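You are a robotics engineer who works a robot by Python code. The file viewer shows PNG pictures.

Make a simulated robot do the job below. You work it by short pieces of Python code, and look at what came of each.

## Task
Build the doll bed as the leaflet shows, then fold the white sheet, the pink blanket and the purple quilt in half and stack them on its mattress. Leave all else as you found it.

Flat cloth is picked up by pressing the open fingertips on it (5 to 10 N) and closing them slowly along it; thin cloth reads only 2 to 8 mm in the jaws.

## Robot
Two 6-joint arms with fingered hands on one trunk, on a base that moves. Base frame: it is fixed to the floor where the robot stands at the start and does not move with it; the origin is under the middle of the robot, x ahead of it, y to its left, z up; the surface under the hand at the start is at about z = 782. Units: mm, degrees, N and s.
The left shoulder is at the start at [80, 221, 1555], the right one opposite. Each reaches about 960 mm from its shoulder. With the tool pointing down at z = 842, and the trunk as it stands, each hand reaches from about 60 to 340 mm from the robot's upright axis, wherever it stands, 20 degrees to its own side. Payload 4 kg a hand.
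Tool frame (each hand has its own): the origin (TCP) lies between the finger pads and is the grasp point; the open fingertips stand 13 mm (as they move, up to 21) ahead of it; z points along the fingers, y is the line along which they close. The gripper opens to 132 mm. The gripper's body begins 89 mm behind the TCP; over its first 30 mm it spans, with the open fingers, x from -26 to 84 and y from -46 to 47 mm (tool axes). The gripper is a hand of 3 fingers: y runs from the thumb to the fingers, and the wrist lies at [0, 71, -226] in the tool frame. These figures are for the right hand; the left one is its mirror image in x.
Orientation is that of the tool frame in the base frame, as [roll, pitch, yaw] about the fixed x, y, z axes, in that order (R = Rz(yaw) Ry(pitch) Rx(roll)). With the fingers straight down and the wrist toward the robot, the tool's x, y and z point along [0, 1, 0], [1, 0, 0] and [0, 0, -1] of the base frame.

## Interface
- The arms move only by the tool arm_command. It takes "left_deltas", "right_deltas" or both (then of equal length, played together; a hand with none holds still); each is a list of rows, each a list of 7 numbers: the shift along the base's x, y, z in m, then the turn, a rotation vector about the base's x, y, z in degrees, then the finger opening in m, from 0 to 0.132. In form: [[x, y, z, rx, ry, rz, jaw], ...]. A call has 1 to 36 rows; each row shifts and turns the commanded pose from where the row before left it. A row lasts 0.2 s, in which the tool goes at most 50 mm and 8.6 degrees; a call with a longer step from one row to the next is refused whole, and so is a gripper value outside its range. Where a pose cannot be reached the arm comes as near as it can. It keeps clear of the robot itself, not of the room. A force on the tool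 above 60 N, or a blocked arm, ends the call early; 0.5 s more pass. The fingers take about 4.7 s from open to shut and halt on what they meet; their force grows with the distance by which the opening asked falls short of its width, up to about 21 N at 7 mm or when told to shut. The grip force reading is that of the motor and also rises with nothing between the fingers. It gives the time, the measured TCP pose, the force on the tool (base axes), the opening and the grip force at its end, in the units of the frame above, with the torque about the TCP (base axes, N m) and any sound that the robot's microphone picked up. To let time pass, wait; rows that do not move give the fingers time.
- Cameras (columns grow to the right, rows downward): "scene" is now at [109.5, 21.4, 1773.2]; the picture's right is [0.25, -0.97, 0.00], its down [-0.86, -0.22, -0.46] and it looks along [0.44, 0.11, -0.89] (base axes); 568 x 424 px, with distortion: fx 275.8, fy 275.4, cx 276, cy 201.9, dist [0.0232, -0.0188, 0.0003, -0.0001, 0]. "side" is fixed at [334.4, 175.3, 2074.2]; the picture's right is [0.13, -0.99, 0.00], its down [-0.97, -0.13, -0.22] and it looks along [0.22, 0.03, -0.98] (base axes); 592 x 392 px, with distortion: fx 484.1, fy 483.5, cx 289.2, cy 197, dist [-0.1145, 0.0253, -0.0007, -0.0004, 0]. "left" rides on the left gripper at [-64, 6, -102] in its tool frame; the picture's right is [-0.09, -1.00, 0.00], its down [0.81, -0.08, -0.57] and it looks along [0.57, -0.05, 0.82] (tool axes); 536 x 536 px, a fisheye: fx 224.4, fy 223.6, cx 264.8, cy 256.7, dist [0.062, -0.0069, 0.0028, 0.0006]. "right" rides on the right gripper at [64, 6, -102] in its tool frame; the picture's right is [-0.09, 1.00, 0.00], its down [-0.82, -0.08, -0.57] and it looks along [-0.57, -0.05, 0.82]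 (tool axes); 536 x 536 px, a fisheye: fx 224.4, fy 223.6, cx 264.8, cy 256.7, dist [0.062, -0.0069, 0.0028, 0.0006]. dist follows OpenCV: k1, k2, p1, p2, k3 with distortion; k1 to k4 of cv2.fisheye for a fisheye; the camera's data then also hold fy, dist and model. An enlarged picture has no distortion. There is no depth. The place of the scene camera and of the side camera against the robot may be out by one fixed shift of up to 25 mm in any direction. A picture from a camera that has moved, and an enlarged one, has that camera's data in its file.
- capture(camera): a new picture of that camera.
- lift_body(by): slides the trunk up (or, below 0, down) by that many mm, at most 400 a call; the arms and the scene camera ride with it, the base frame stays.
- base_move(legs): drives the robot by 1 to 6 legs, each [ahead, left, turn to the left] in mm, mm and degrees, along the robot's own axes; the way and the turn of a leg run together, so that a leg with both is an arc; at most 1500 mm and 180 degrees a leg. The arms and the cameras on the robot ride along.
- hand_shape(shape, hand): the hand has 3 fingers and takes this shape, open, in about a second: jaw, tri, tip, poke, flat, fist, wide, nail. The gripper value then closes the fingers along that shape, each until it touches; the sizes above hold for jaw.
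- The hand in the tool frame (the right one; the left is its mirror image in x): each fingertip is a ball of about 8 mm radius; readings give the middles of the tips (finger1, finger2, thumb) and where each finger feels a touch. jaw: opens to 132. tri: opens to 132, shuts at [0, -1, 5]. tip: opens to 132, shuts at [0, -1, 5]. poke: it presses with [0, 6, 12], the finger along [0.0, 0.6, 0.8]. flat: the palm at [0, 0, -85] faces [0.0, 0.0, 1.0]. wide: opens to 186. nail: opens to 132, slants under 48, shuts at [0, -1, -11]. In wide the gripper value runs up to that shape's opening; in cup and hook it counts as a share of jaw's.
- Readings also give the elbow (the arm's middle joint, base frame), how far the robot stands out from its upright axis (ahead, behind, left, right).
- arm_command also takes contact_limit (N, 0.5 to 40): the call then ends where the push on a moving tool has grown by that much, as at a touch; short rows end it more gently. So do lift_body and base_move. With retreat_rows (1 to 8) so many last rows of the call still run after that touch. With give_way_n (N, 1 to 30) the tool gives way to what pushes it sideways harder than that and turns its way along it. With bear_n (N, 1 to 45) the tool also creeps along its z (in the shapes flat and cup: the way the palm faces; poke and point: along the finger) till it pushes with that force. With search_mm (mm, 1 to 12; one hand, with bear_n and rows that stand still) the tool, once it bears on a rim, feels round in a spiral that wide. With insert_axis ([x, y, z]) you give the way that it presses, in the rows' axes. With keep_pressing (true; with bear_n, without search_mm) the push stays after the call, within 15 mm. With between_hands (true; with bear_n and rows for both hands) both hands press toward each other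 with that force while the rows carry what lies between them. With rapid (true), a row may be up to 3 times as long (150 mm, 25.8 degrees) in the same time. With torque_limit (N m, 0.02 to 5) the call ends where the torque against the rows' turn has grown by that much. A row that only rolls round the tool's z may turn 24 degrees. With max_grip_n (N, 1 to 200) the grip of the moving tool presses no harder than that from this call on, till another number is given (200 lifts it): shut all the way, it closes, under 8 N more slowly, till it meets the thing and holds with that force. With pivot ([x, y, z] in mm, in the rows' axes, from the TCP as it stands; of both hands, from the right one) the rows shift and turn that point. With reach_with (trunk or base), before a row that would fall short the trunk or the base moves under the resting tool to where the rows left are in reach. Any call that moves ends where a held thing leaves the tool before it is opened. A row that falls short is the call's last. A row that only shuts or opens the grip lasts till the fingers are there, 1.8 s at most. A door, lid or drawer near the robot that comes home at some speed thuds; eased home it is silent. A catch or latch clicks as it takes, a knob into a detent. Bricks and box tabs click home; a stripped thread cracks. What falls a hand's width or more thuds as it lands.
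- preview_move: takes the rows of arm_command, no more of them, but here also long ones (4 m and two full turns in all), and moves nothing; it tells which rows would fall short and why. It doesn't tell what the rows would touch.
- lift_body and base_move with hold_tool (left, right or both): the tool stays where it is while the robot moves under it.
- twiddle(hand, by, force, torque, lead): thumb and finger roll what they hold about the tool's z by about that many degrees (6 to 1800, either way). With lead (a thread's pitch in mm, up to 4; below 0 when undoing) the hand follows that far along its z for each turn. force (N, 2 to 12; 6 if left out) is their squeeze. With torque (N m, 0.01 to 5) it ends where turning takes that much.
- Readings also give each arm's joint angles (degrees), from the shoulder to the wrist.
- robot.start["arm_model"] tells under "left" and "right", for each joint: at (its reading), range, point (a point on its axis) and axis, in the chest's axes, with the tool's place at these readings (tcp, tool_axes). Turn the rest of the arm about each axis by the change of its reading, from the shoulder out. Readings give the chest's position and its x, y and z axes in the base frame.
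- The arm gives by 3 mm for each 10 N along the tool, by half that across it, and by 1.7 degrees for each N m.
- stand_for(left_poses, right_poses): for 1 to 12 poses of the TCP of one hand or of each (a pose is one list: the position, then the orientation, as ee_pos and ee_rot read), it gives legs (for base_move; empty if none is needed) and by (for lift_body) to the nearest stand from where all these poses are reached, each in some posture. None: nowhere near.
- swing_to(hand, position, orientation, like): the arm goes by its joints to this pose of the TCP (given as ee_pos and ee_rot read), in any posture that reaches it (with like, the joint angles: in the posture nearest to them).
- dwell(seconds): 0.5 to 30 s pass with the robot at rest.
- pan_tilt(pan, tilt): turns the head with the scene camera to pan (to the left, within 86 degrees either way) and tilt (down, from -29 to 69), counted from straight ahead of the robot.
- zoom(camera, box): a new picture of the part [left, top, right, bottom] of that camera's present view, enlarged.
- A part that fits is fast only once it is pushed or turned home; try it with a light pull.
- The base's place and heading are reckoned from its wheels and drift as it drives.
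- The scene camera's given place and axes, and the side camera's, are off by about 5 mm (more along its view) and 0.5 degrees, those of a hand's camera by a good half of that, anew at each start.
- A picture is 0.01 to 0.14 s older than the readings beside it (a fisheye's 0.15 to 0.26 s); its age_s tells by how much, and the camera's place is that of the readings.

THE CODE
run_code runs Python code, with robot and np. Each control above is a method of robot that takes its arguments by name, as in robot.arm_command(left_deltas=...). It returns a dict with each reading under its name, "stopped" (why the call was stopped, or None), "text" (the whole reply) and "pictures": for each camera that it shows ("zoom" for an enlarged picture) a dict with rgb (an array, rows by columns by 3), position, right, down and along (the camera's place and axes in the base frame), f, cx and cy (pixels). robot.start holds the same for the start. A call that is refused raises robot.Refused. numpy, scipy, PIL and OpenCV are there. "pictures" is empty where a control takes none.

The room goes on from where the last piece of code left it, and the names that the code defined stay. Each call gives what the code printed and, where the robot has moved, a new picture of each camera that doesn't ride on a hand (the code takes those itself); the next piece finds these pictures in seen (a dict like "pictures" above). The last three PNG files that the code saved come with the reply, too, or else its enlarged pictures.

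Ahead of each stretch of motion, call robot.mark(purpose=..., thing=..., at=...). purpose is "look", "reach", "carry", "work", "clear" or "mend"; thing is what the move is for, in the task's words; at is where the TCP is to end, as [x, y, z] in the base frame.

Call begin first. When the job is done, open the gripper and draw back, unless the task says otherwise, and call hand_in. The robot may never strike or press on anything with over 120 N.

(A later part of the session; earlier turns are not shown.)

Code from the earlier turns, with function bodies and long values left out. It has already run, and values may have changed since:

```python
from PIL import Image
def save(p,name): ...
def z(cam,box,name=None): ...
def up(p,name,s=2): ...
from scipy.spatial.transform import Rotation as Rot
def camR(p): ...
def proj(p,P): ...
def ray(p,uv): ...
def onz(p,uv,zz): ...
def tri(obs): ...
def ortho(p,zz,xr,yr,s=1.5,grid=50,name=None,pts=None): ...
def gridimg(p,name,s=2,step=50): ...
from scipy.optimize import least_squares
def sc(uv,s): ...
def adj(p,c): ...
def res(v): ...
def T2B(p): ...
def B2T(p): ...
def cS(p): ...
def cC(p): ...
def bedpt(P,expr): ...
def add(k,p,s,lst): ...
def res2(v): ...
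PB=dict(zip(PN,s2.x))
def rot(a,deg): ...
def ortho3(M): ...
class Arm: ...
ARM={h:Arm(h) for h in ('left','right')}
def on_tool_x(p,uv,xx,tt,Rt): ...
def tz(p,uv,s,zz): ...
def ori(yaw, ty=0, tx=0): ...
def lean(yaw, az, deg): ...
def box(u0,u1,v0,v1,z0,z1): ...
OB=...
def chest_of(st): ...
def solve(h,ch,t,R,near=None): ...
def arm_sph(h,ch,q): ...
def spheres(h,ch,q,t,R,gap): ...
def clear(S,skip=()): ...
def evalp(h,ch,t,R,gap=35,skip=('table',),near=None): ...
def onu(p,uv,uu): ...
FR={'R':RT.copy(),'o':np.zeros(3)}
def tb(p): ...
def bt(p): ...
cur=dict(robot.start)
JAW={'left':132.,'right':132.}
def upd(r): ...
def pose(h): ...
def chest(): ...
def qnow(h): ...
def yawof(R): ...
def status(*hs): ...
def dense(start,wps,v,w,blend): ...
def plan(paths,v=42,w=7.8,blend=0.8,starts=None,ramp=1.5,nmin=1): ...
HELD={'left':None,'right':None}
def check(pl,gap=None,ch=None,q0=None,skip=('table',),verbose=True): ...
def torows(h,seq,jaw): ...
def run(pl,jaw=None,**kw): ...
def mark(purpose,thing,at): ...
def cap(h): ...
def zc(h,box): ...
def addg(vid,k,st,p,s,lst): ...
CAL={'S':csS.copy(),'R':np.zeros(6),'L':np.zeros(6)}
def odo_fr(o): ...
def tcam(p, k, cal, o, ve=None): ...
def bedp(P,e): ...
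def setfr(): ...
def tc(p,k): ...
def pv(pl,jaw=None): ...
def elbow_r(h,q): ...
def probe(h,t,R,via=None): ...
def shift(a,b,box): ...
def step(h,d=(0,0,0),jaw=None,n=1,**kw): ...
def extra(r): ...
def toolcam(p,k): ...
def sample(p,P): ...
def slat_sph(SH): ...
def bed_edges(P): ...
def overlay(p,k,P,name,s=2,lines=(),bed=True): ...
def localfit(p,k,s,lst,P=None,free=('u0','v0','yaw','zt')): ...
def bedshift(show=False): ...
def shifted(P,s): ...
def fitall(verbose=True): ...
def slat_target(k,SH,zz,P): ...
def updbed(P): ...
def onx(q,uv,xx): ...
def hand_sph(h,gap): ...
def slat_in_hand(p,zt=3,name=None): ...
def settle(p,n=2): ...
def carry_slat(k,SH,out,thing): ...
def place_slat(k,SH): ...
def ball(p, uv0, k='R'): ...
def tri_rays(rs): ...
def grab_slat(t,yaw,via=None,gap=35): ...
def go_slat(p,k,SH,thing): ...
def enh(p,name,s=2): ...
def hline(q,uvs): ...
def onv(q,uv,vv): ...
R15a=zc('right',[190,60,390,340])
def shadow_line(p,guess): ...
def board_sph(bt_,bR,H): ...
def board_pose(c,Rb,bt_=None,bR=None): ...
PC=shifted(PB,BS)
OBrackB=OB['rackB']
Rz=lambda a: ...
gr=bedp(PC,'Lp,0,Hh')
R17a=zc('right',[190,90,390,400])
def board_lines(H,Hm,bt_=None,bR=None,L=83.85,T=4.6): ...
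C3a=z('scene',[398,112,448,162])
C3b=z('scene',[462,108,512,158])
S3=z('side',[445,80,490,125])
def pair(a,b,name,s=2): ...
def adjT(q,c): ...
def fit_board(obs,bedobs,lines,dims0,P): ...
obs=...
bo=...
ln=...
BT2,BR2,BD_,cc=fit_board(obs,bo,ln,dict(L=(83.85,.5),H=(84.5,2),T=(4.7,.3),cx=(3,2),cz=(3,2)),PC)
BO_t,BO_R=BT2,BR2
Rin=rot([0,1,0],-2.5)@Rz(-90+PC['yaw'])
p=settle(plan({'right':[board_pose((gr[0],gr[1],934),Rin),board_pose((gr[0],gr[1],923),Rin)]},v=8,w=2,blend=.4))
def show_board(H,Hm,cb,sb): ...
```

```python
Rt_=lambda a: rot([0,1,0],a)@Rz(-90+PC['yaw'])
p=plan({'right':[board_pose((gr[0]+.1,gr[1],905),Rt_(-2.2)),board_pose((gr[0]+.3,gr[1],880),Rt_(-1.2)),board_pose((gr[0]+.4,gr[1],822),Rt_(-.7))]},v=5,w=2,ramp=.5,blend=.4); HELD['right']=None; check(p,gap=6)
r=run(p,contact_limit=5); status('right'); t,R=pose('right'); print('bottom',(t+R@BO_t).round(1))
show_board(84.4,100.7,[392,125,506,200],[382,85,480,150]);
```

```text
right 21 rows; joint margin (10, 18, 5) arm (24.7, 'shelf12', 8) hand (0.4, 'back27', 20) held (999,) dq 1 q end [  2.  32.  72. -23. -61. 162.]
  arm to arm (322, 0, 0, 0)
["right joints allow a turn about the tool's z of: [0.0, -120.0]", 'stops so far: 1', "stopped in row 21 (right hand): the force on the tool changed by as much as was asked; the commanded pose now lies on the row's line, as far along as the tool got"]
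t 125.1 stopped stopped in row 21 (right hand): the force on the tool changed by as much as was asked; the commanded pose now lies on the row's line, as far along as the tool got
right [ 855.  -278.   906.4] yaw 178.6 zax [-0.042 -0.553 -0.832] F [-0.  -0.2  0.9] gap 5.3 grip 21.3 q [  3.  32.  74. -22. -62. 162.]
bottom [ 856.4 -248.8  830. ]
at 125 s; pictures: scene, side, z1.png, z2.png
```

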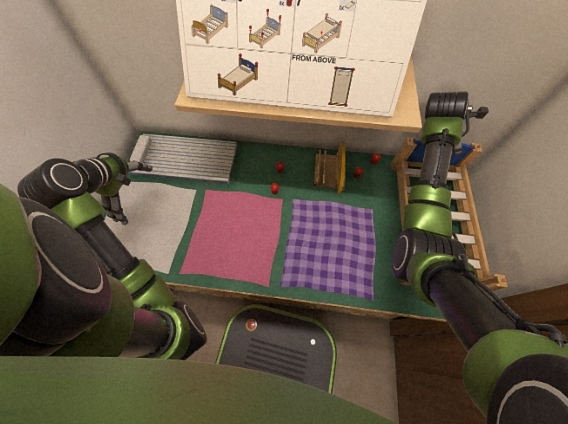

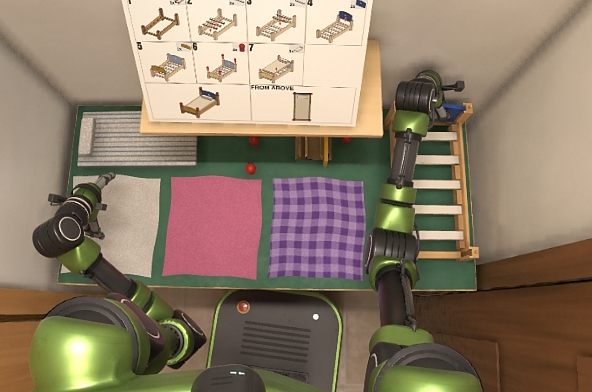

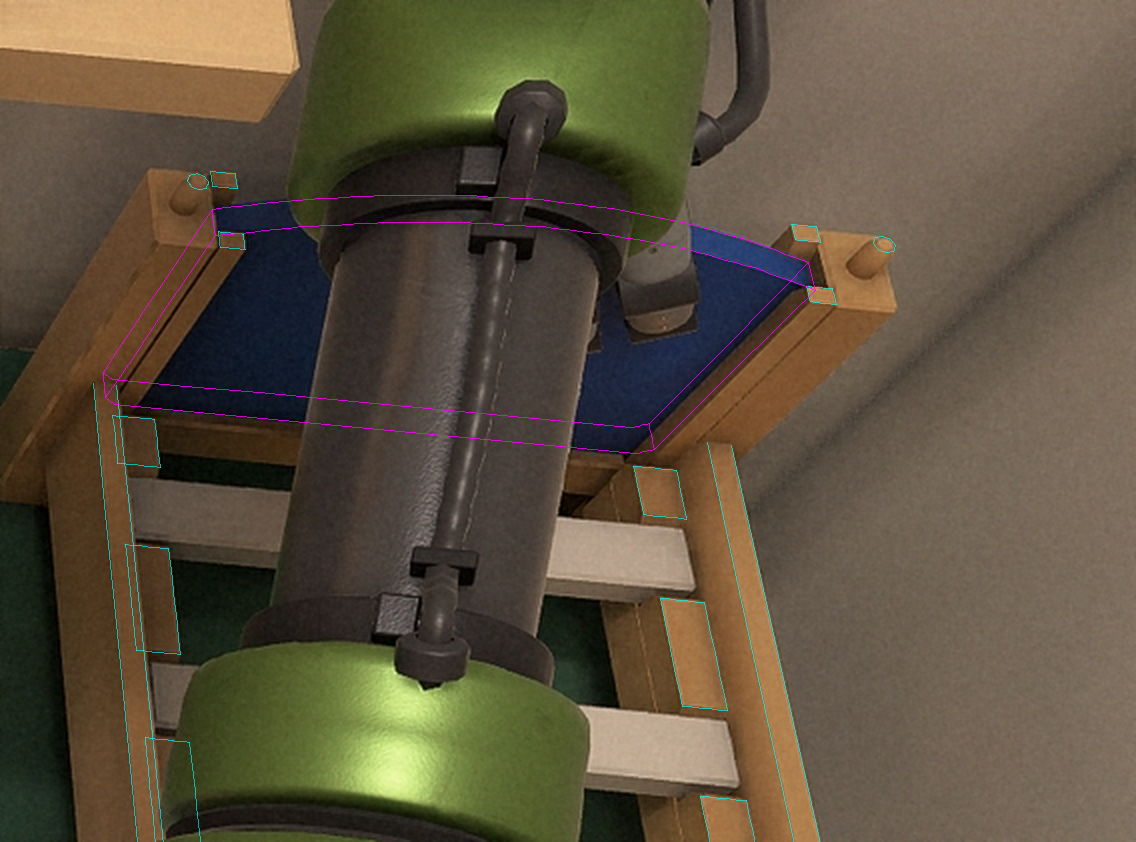

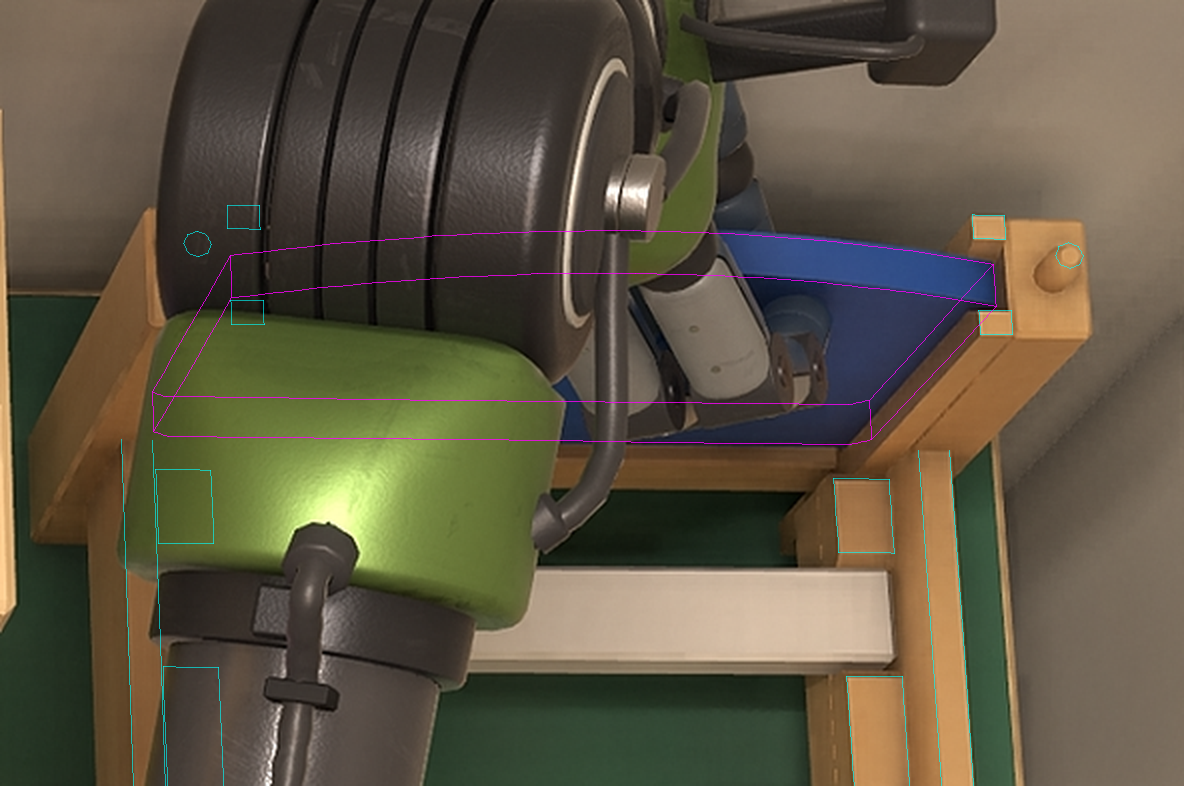

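```python
q=tc(R15a,'R'); print([onz(q,sc(uv,2),843.5).round(1) for uv in [(611,304),(650,301),(661,961)]])
OB['head']=box(850.5,861,-333,-164,828,929); OB.pop('rackB',None); OB['rackB']=OBrackB
t0,R0_=pose('right'); RY=lean(-90,180,20)
ry=lambda a: rot([0,1,0],a)
p=settle(plan({'right':[(t0+[-1,2,16],ry(-4)@R0_),(t0+[-3,6,42],ry(-8)@R0_),((780,-215,965),lean(-165,110,30)),((700,-70,915),lean(-115,165,22)),((715,24,882),RY),((770,25.5,858),RY)]})); check(p,gap=16)
check(plan({'right':[((800,25.5,845),RY),((837,25.5,842),RY)]},starts={'right':p['right'][-1]},v=10),gap=30,q0={'right':solve('right',chest(),*p['right'][-1])})
for zz in (880,945): print(evalp('right',chest(),(482,-273.5,zz),lean(-180,90,20),6),probe('right',(482,-273.5,zz),lean(-180,90,20))[0][:90])
```

```text
[array([895.7,  30.9, 843.5]), array([895.3,  21.2, 843.5]), array([727.8,  30.6, 843.5])]
right 19 rows; joint margin (10, 0, 5) arm (-1.2, 'shelf12', 15) hand (1.1, 'back27', 0) held (999,) dq 10 q end [ -9.  15.  96.  39. -90.  92.]
  arm to arm (271, 14, 5, 4)
right 9 rows; joint margin (26, 0, 4) arm (1.7, 'shelf12', 0) hand (10.0, 'yel11', 0) held (999,) dq 2 q end [ -8.  24.  79.  40. -84.  87.]
(array([ 29.95108455, -20.29314899, 137.0039779 ,  10.41920676,
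       -73.94840382, 136.89469953]), 5.20685100749769, (144.6, 'pNL11'), (33.6, 'pNR11')) every row is in reach
(array([ 29.92617637, -14.50010012, 144.84457197,  10.00241054,
       -87.36466615, 139.35875273]), 2.155428033002636, (145.0, 'rdoor13'), (53.2, 'pNR11')) every row is in reach
at 125 s; pictures: scene, side
```

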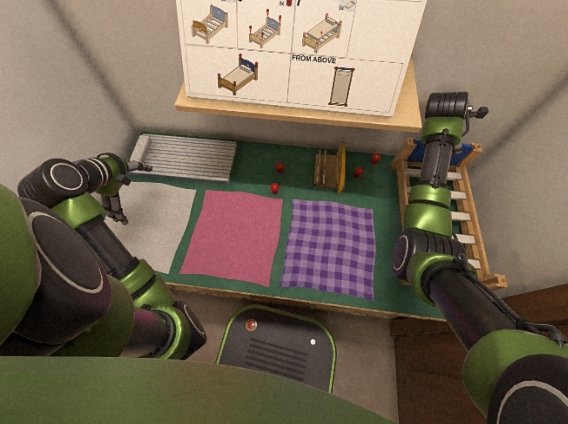

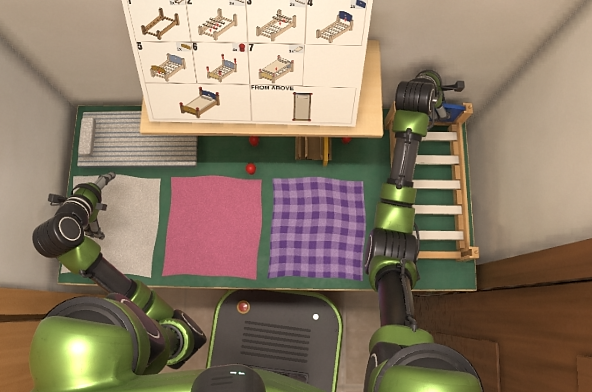

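```python
p=plan({'right':[(t0+[-1,2,16],ry(-4)@R0_),(t0+[-3,6,42],ry(-8)@R0_),((780,-215,965),lean(-165,110,30)),((690,-80,915),lean(-115,165,22)),((672,20,870),lean(-92,180,22)),((715,25.9,845),RY),((780,25.9,842),RY),((837,25.9,842),RY)]}); check(p,gap=16); check({'right':p['right'][5:]},gap=38,q0={'right':solve('right',chest(),*p['right'][4])})
if pv(p):
    mark('clear','blue headboard',t0+[-3,6,42])
    run({'right':[(t0+[-.5,0,0],ry(-1.2)@R0_)]*2},jaw={'right':15}); status('right')
    mark('reach','yellow footboard',(837,25.9,842)); n=len(p['right']); run(p,jaw={'right':[15]*4+[36]*(n-6)+[24]*2}); status('right')
    if not cur['stopped']:
        r=upd(robot.arm_command(right_deltas=[[0,0,0,0,0,0,0.]]*3,max_grip_n=21)); JAW['right']=0; status('right'); print(extra(r),cur['right_fingertips'])
    R18a=zc('right',[190,90,390,400]); up(R18a,'z1.png'); up(z('side',[382,85,480,150]),'z2.png')
```

```text
right 19 rows; joint margin (10, 0, 5) arm (3.7, 'shelf12', 3) hand (1.1, 'back27', 0) held (999,) dq 10 q end [ -8.  24.  79.  40. -84.  87.]
  arm to arm (269, 14, 5, 4)
right 14 rows; joint margin (24, 7, 4) arm (15.9, 'shelf12', 11) hand (13.6, 'yel11', 11) held (999,) dq 9 q end [ -8.  24.  79.  40. -84.  87.]
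["right joints allow a turn about the tool's z of: [0.0, -130.0]", 'stops so far: 1']
t 126.1 stopped None
right [ 853.8 -278.   906.4] yaw 178.6 zax [-0.028 -0.551 -0.834] F [-0.2  0.1 -0.8] gap 12.4 grip 0.0 q [  3.  31.  76. -22. -62. 162.]
["right joints allow a turn about the tool's z of: [70.0, -60.0]", 'stops so far: 1']
t 130.5 stopped None
right [837.6  26.  842.3] yaw -90.3 zax [ 0.342 -0.    -0.94 ] F [0.3 0.4 0.7] gap 21.4 grip 0.0 q [ -8.  24.  80.  40. -84.  87.]
t 132.1 stopped None
right [837.8  26.  841.3] yaw -90.3 zax [ 0.342 -0.002 -0.94 ] F [0.5 0.  0.9] gap 7.1 grip 20.8 q [ -8.  24.  80.  40. -84.  87.]
['left_mean force: [0.41, 0.31, 0.38]', 'right_mean force: [0.35, 0.17, 1.01]', 'right_touch: [[11.0, 5.1, 5.3], [-11.6, 4.1, 5.3], [-0.2, -5.2, 3.0]]'] [[11.2, 9.6, 5.1], [-12.3, 10.1, 4.7], [0.4, -11.5, 2.7]]
at 132 s; pictures: scene, side, z1.png, z2.png
```

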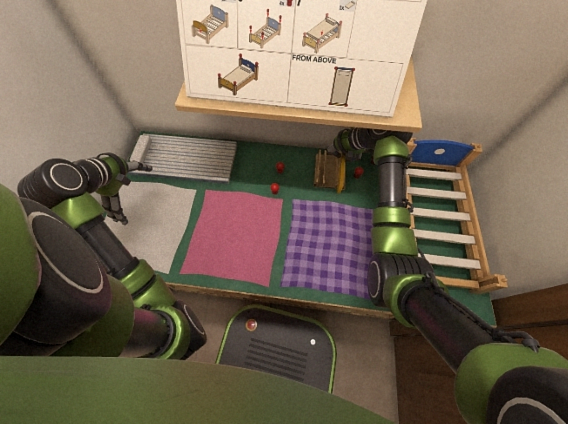

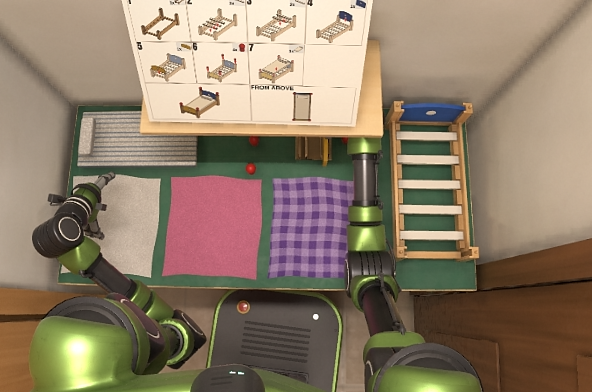

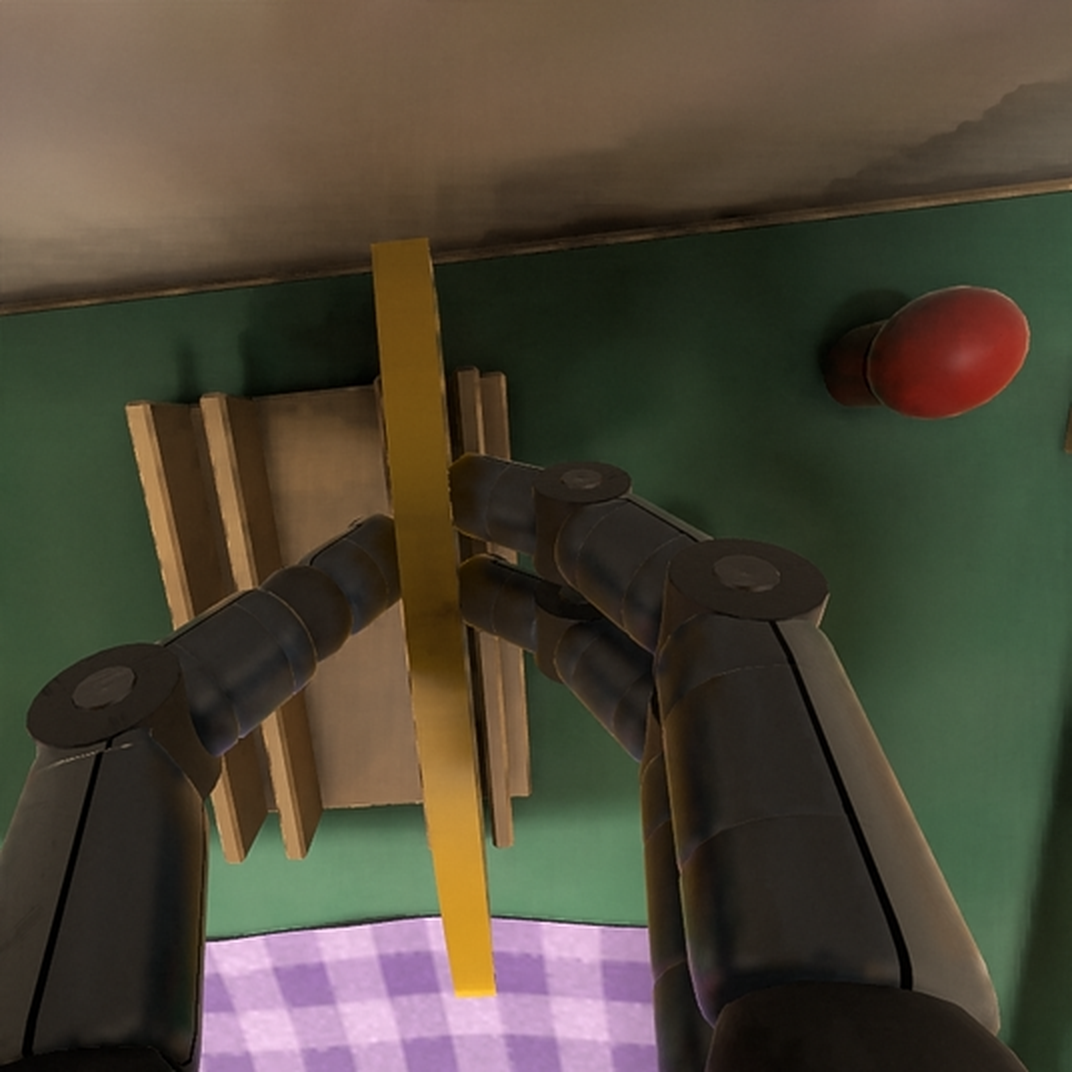

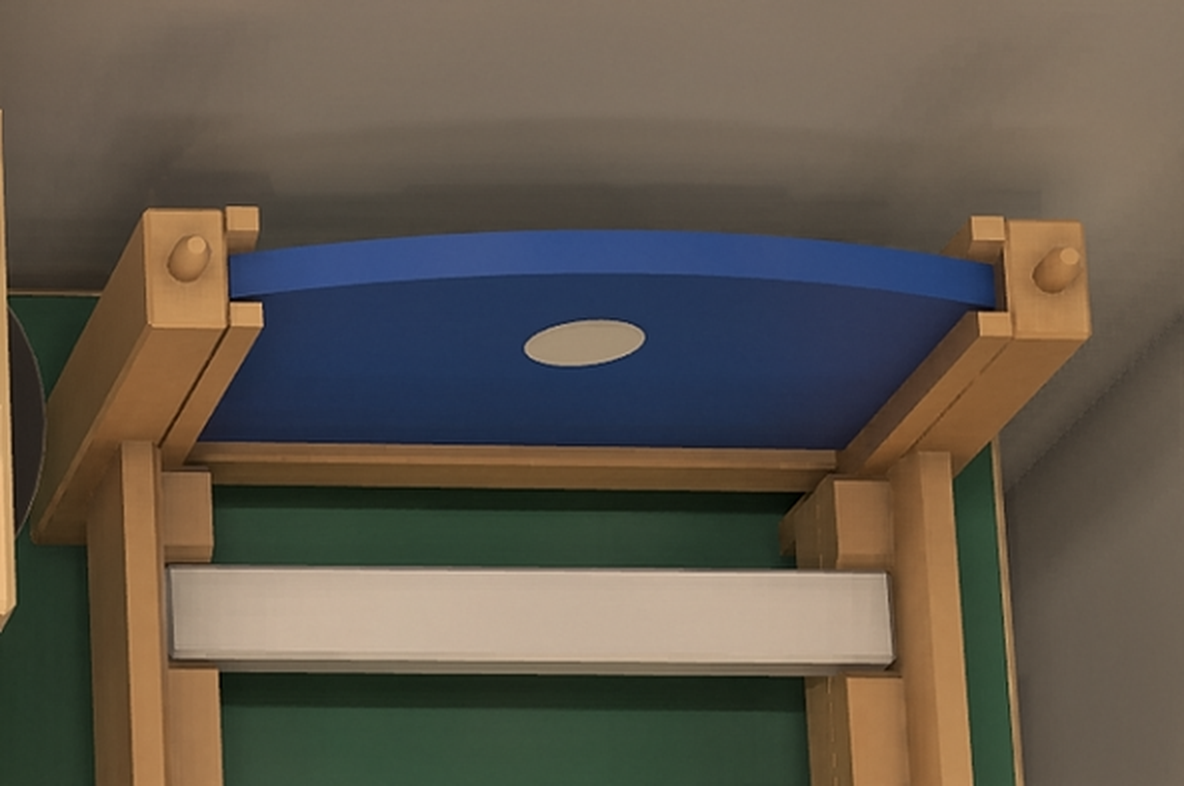

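```python
def check(pl,gap=None,ch=None,q0=None,skip=('table',),verbose=True):
    out={}; ch=ch or chest(); SS={}; global CK; CK={}
    for h,seq in pl.items():
        q=qnow(h) if q0 is None else q0[h]; mm=(999,);ca=(999,);chd=(999,);co=(999,);dq=0; SS[h]=[]
        g=gap if gap is not None else cur[h+'_finger_gap']
        if isinstance(g,dict): g=g[h]
        for i,(t,R) in enumerate(seq):
            qn=solve(h,ch,t,R,q)
            if qn is None: print(h,'row',i,'out of reach',t.round(0)); mm=(-99,i); continue
            dq=max(dq,np.abs(qn-q).max()); q=qn; a,H=spheres(h,ch,q,t,R,g[i] if isinstance(g,list) else g); SS[h].append(np.vstack([a,H]))
            m=np.minimum(q-ARM[h].rng[:,0],ARM[h].rng[:,1]-q)
            mm=min(mm,(round(m.min()),i,int(m.argmin()))); ca=min(ca,(*clear(a),i)); chd=min(chd,(*clear(H,skip),i))
            if HELD[h] is not None:
                Hs=HELD[h].copy(); Hs[:,:3]=Hs[:,:3]@R.T+t; co=min(co,(*clear(Hs,skip),i))
        out[h]=q; CK[h]=(mm[0],ca[0],chd[0],co[0])
        if verbose: print(h,len(seq),'rows; joint margin',mm,'arm',ca,'hand',chd,'held',co,'dq',round(dq),'q end',q.round(0))
    if q0 is None or len(pl)==2:
        for h in ('left','right'):
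            if h not in SS:
                t,R=pose(h); SS[h]=[np.vstack(spheres(h,ch,qnow(h),t,R,cur[h+'_finger_gap']))]
        n=max(len(SS['left']),len(SS['right'])); best=(999,)
        for i in range(n):
            a=SS['left'][min(i,len(SS['left'])-1)]; b=SS['right'][min(i,len(SS['right'])-1)]
            d=np.linalg.norm(a[:,None,:3]-b[None,:,:3],axis=2)-a[:,None,3]-b[None,:,3]; k=np.unravel_index(d.argmin(),d.shape); best=min(best,(round(d.min()),i,int(k[0]),int(k[1])))
        CK['aa']=best[0]
        if verbose: print('  arm to arm',best)
    return out
def safe(hand=3,held=2): return all(v[0]>=1 and v[1]>=10 and v[2]>=hand and v[3]>=held for k,v in CK.items() if k!='aa') and CK.get('aa',99)>10
tg,Rg=pose('right'); q=tc(R18a,'R'); pts=[onz(q,sc(uv,2),843.5) for uv in [(371,244),(429,238),(455,996),(496,995)]]; print(np.round(pts,1))
cY=np.mean(pts,0); BO_t=Rg.T@(np.array([cY[0],cY[1],790.5])-tg); BO_R=Rg.T@np.eye(3); HELD['right']=board_sph(BO_t,BO_R,53); OB.pop('yel')
BS=bedshift(); PC=shifted(PB,BS); updbed(PC); gf=bedp(PC,'-Lp,0,Hf'); print(gf)
Rin=rot([0,1,0],1)@Rz(-90+PC['yaw'])
wps=[board_pose((808,cY[1],793.5),np.eye(3)),board_pose((720,cY[1],795),np.eye(3)),board_pose((660,cY[1],815),np.eye(3)),board_pose((610,-20,868),Rz(-15)),board_pose((600,-160,895),Rz(-60)),board_pose((545,-245,908),Rz(-88)),board_pose((gf[0]+15,gf[1],909),Rin),board_pose((gf[0]+2,gf[1],905),Rin)]
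p=settle(plan({'right':wps},v=34,w=7)); check(p,gap=6,skip=('table','rackY','rack'))
if safe() and pv(p):
    mark('carry','yellow footboard',board_pose((gf[0],gf[1],828),Rin)[0]); run(p); status('right')
    L=board_lines(53,70,L=84.37,T=4.95); R19a=zc('right',[190,90,390,400]); overlay(R19a,'R',PC,'z1.png',lines=L)
    S4=z('side',[386,215,494,286]); overlay(S4,'S',PC,'z2.png',lines=L)
    C4=z('scene',[395,225,545,337]); overlay(C4,'C',PC,'z3.png',lines=L)
```

```text
[[895.9  32.2 843.5]
 [895.7  22.  843.5]
 [728.1  32.1 843.5]
 [727.8  22.  843.5]]
bed shift [ 3.13 -0.29  0.02] {'FL': ([3.14, -0.17], 0.94), 'FR': ([3.18, -0.3], 0.93), 'NL': ([3.05, -0.35], 0.97), 'NR': ([2.88, -0.39], 0.68)}
[ 482.18265287 -249.22234569  888.76318461]
right 24 rows; joint margin (2, 21, 2) arm (13.3, 'shelf12', 1) hand (26.8, 'k319', 0) held (5.0, 'pNR24', 21) dq 7 q end [ 29. -12. 145.   9. -91. 140.]
  arm to arm (260, 21, 5, 4)
["right joints allow a turn about the tool's z of: [30.0, -30.0]", 'stops so far: 1']
t 137.2 stopped None
right [ 484.1 -275.4  956.9] yaw -179.8 zax [-0.016 -0.342 -0.94 ] F [ 0.9  0.2 -0.7] gap 7.1 grip 21.4 q [ 30. -12. 146.  10. -91. 139.]
at 137 s; pictures: scene, side, z1.png, z2.png, z3.png
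```

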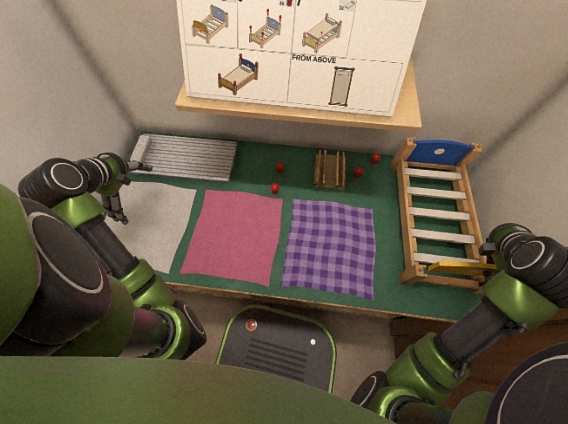

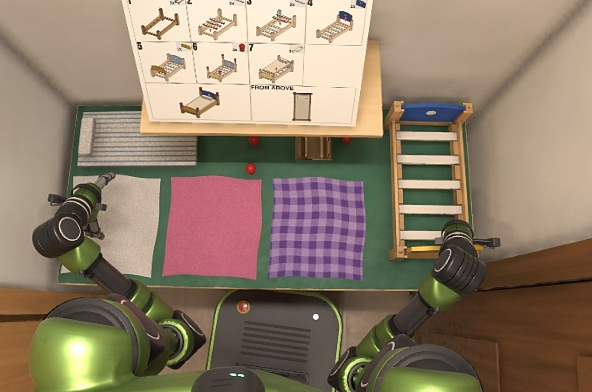

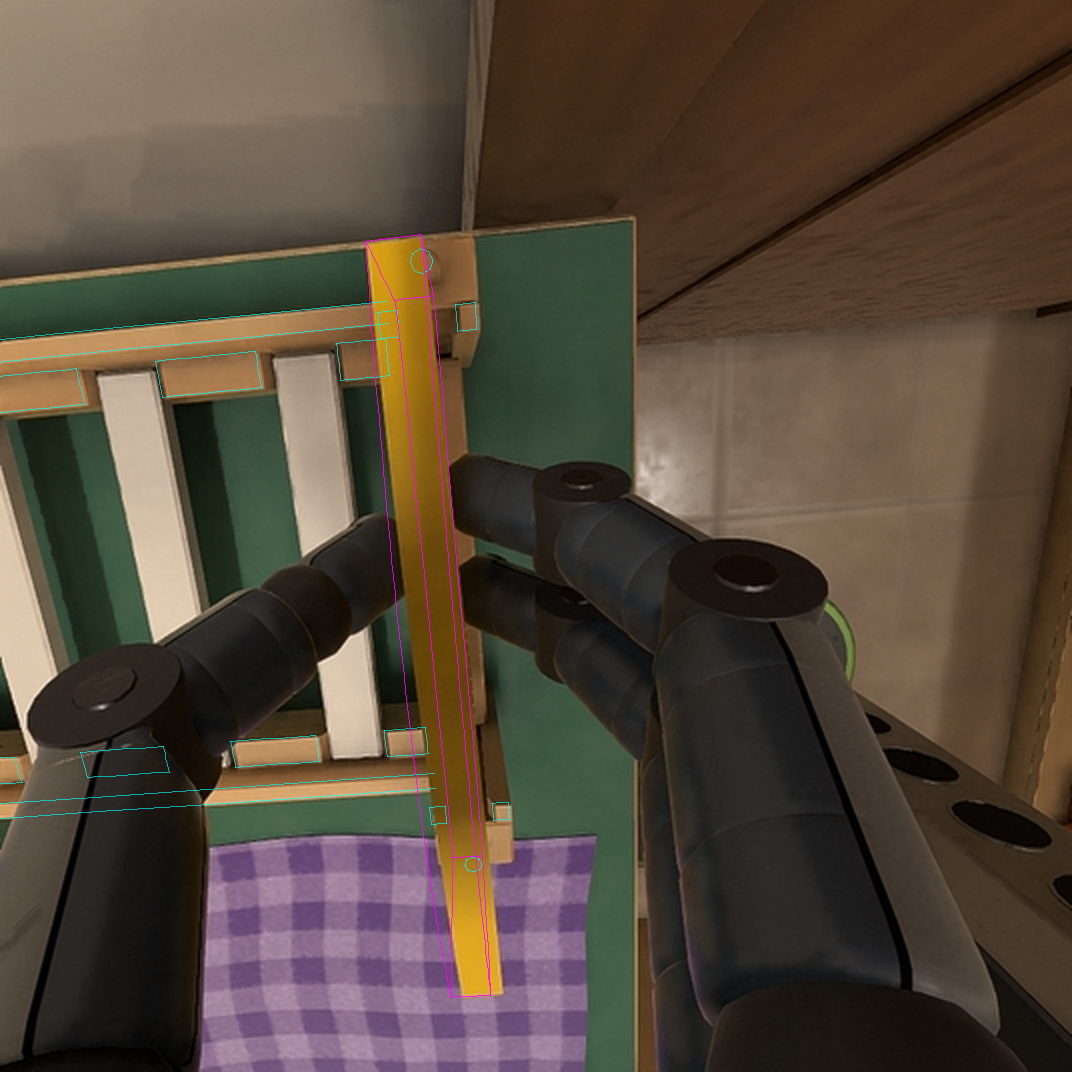

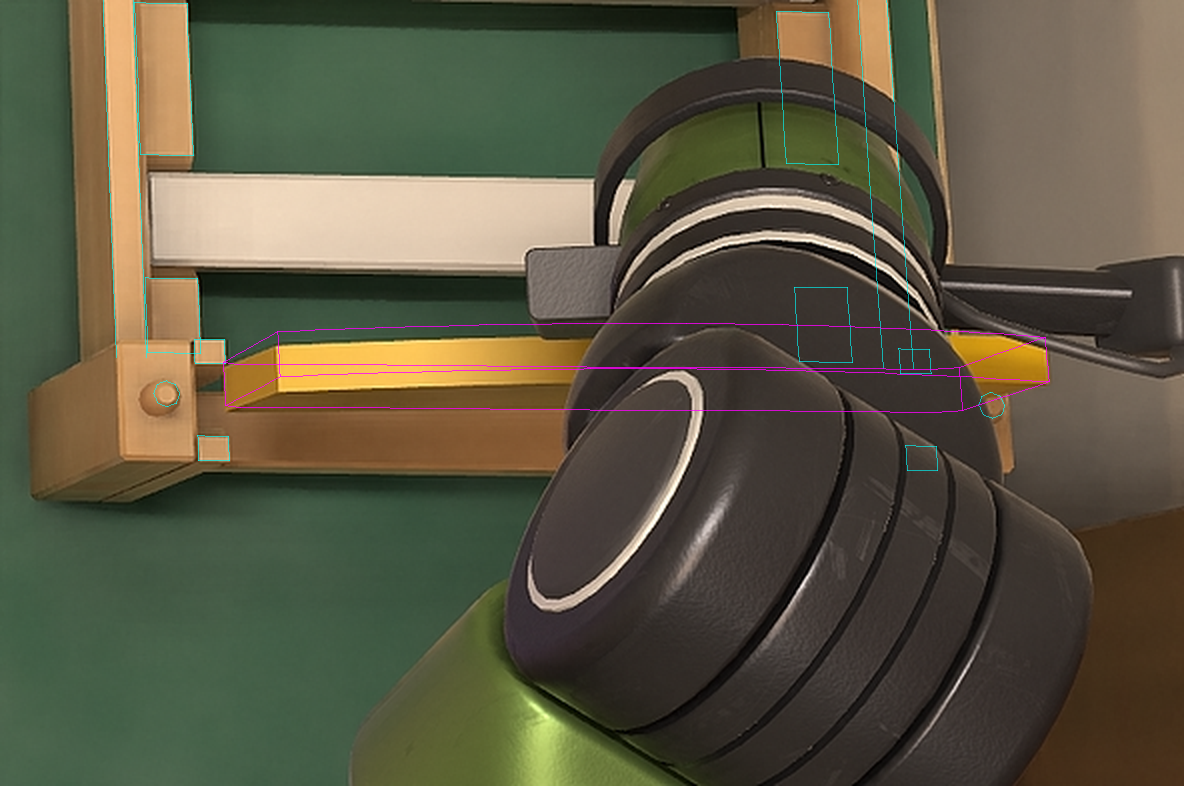

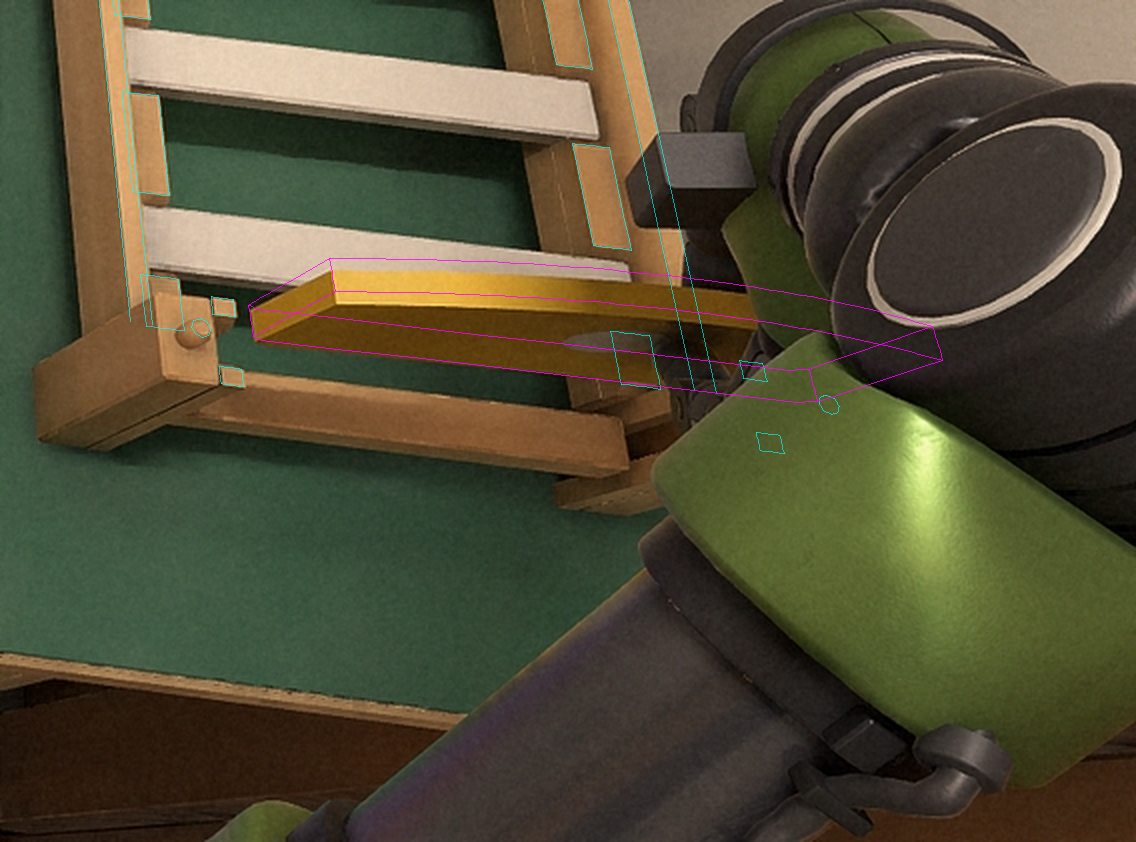

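```python
S5=z('side',[390,235,430,265]); C5=z('scene',[405,252,450,288]); up(S5,'z1.png'); up(C5,'z2.png'); up(R19a,'z3.png')
```

```text
at 137 s; pictures: z1.png, z2.png, z3.png
```

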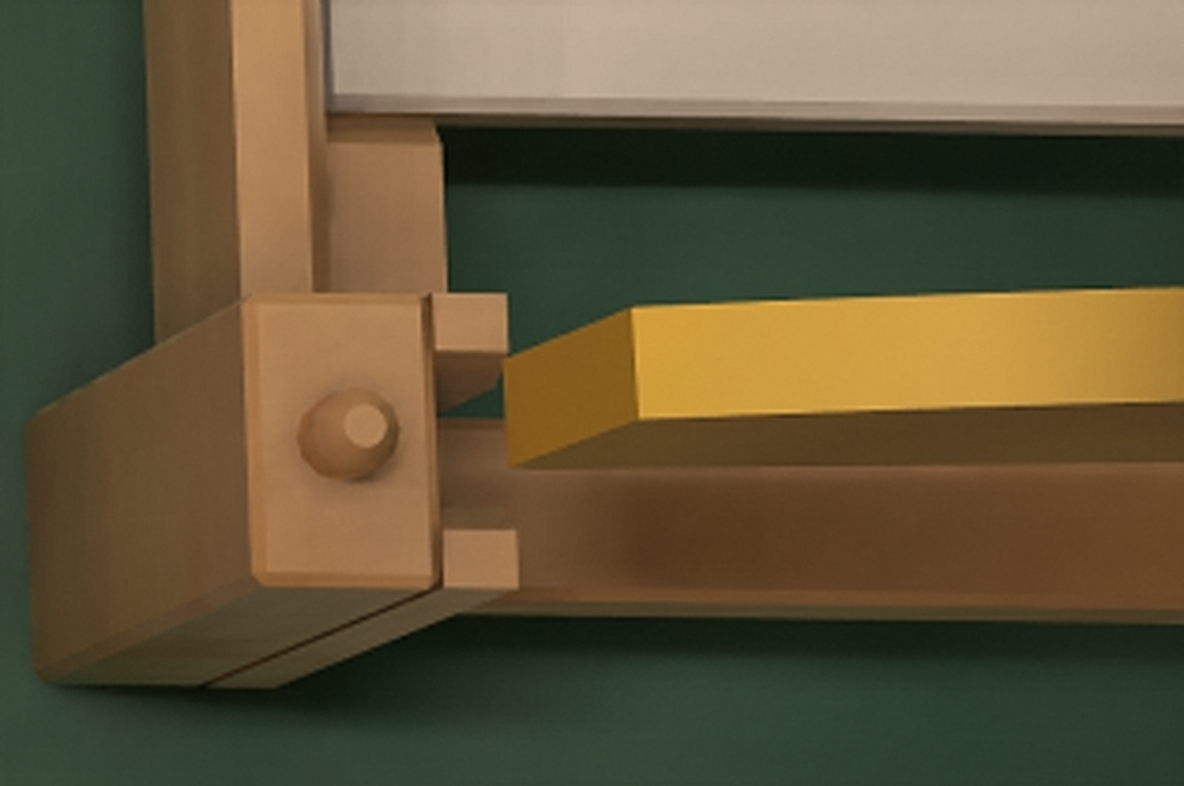

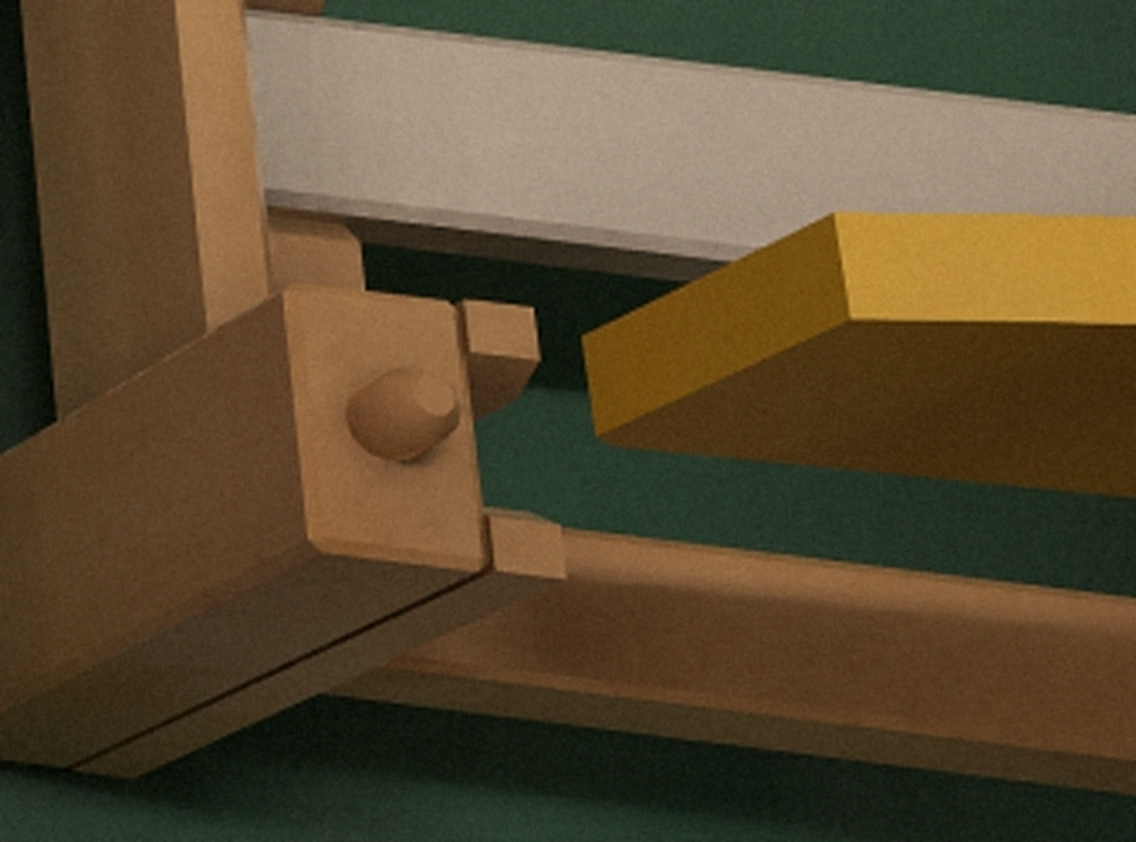

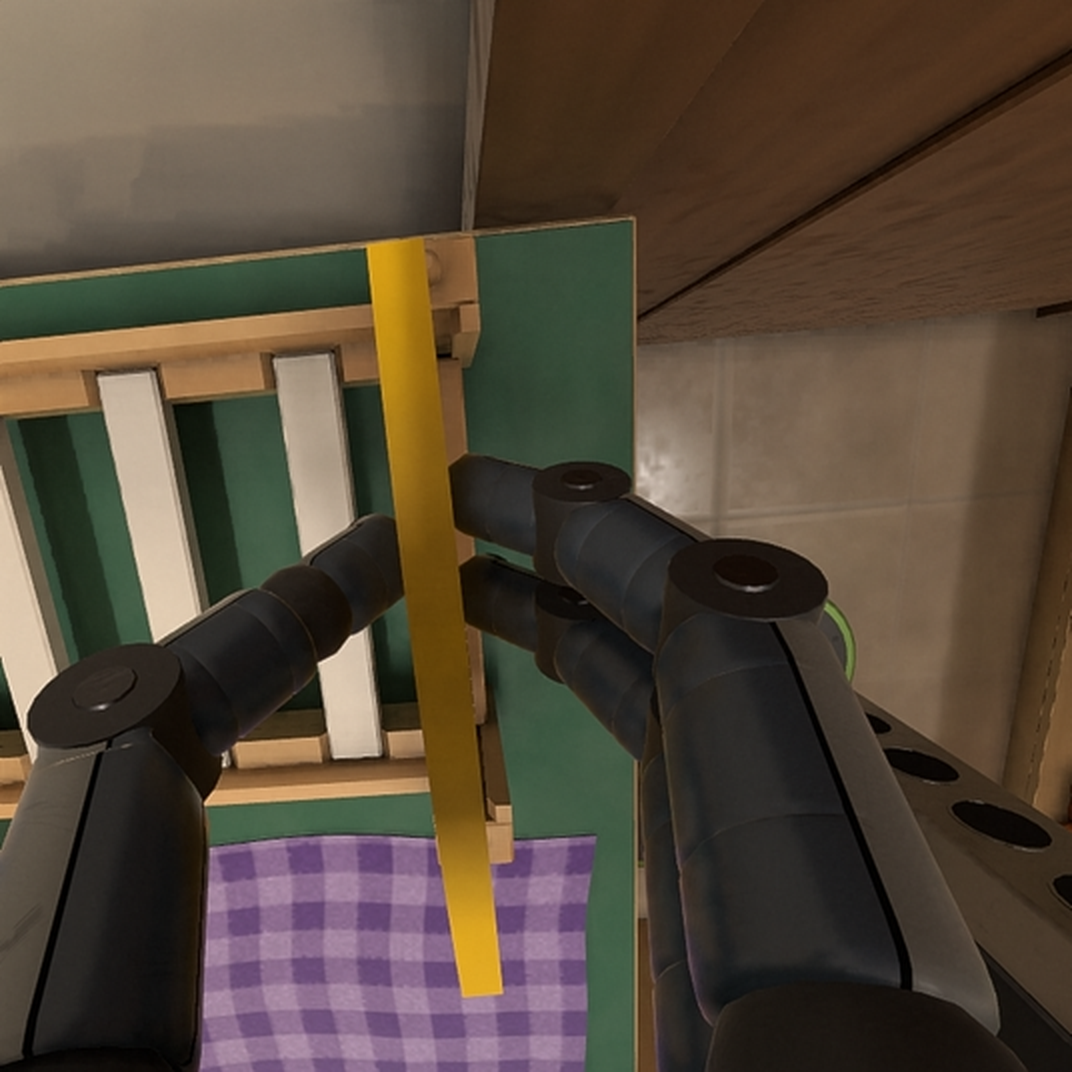

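```python
obs=[('S',S5,'-L,T,H',(632,308)),('S',S5,'-L,-T,H',(639,419)),('S',S5,'-L,T,cz',(503,358)),('S',S5,'-L,-T,cz',(509,464)),('S',S4,'L,T,H',(1046,337)),('S',S4,'L,-T,H',(1049,382)),
('C',C5,'-L,T,H',(834,212)),('C',C5,'-L,-T,H',(850,319)),('C',C5,'-L,T,cz',(582,337)),('C',C5,'-L,-T,cz',(597,436)),
('R',R19a,'L,T,H',(367,243)),('R',R19a,'L,-T,H',(424,237)),('R',R19a,'-L,T,H',(462,996)),('R',R19a,'-L,-T,H',(503,994))]
bo=[('S',S5,e,uv) for e,uv in [('-Lp,Wp,Hf+hp',(365,426)),('-Lp+pa,Wc,Hf',(506,295)),('-Lp+gt,Wc,Hf',(508,352)),('-Lp-gt,Wc,Hf',(517,531)),('-Lp-pa,Wc,Hf',(519,589))]]+[('C',C5,e,uv) for e,uv in [('-Lp,Wp,Hf+hp',(436,402)),('-Lp+pa,Wc,Hf',(532,307)),('-Lp+gt,Wc,Hf',(541,360)),('-Lp-gt,Wc,Hf',(560,525)),('-Lp-pa,Wc,Hf',(567,579))]]+[('R',R19a,e,uv) for e,uv in [('-Lp-pa,-Wc,Hf',(480,330)),('-Lp-pa,Wc,Hf',(511,802)),('-2*pitch+nt,Wl,Hb',(319,738)),('-pitch-nt,-Wl,Hb',(164,397))]]
ln=[('S',S5,('-L,-T,0','L,-T,0'),(1180,461)),('C',C5,('-L,-T,0','L,-T,0'),(1130,497))]
BT2,BR2,BD_,cc=fit_board(obs,bo,ln,dict(L=(84.37,.3),H=(53.5,2),T=(4.95,.2),cx=(3,.2),cz=(3,.2)),PC)
print('groove',bedp(PC,'-Lp,Wg,Hf').round(1),bedp(PC,'-Lp,-Wg,Hf').round(1))
BO_t,BO_R=BT2,BR2; HELD['right']=None
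Rin=Rz(-90+PC['yaw'])
p=settle(plan({'right':[board_pose((gf[0],gf[1],902),Rin),board_pose((gf[0],gf[1],893),Rin)]},v=8,w=2,blend=.4)); check(p,gap=6)
if safe() and pv(p):
    run(p); status('right')
    L=board_lines(BD_['H'],70,L=84.37,T=4.95); overlay(z('side',[386,225,484,275]),'S',PC,'z1.png',lines=L); overlay(zc('right',[190,90,390,400]),'R',PC,'z2.png',lines=L)
```

```text
change [ 0.71 -0.18 -0.24 -0.54 -2.34  0.99] {'L': 84.34, 'H': 53.25, 'T': 5.01, 'cx': 3.0, 'cz': 3.04} {'C': [1.14, 2.01, 0.89, -0.09, 0.12, 0.05], 'R': [0.22, -0.19, -0.12, -0.02, -0.06, 0.02], 'S': [0.1, 0.04, 0.0, 0.0, -0.0, -0.0]}
res [-0.0, -0.5, -0.1, -0.3, 0.2, 0.5, 0.4, 0.9, -0.3, -0.0, 0.3, 0.3, 0.0, 0.3, 0.2, -0.2, -0.0, -0.4, -0.8, -0.2, -0.0, 0.2, 0.1, -0.3, 0.9, 0.2, 0.4, -0.7, 0.1, 0.1, 0.1, -0.6, 0.3, 0.2, -0.6, -0.5, -0.4, 0.1, -0.8, -2.3, 1.3, 0.6, 0.0, 0.9, 0.2, 0.0, 0.0, 0.6, -0.7, -0.0, -0.9, 0.5, -1.3, -1.0, -0.1, 0.4, 0.0, 0.5]
bottom corners [ 482.6 -165.4  905. ] [ 487.  -334.   906.7] up [-0.023  0.009  1.   ]
groove [ 482.  -163.4  888.8] [ 482.4 -335.1  888.8]
right 6 rows; joint margin (2, 0, 2) arm (142.2, 'rdoor13', 2) hand (51.3, 'pNR11', 3) held (999,) dq 1 q end [ 29. -12. 144.   8. -90. 141.]
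  arm to arm (260, 2, 5, 4)
["right joints allow a turn about the tool's z of: [30.0, -40.0]", 'stops so far: 1']
t 138.4 stopped None
right [ 481.8 -275.2  943.5] yaw 178.6 zax [-0.045 -0.336 -0.941] F [ 0.8 -0.2 -0.8] gap 7.1 grip 21.1 q [ 29. -13. 144.   8. -90. 140.]
at 138 s; pictures: scene, side, z1.png, z2.png
```

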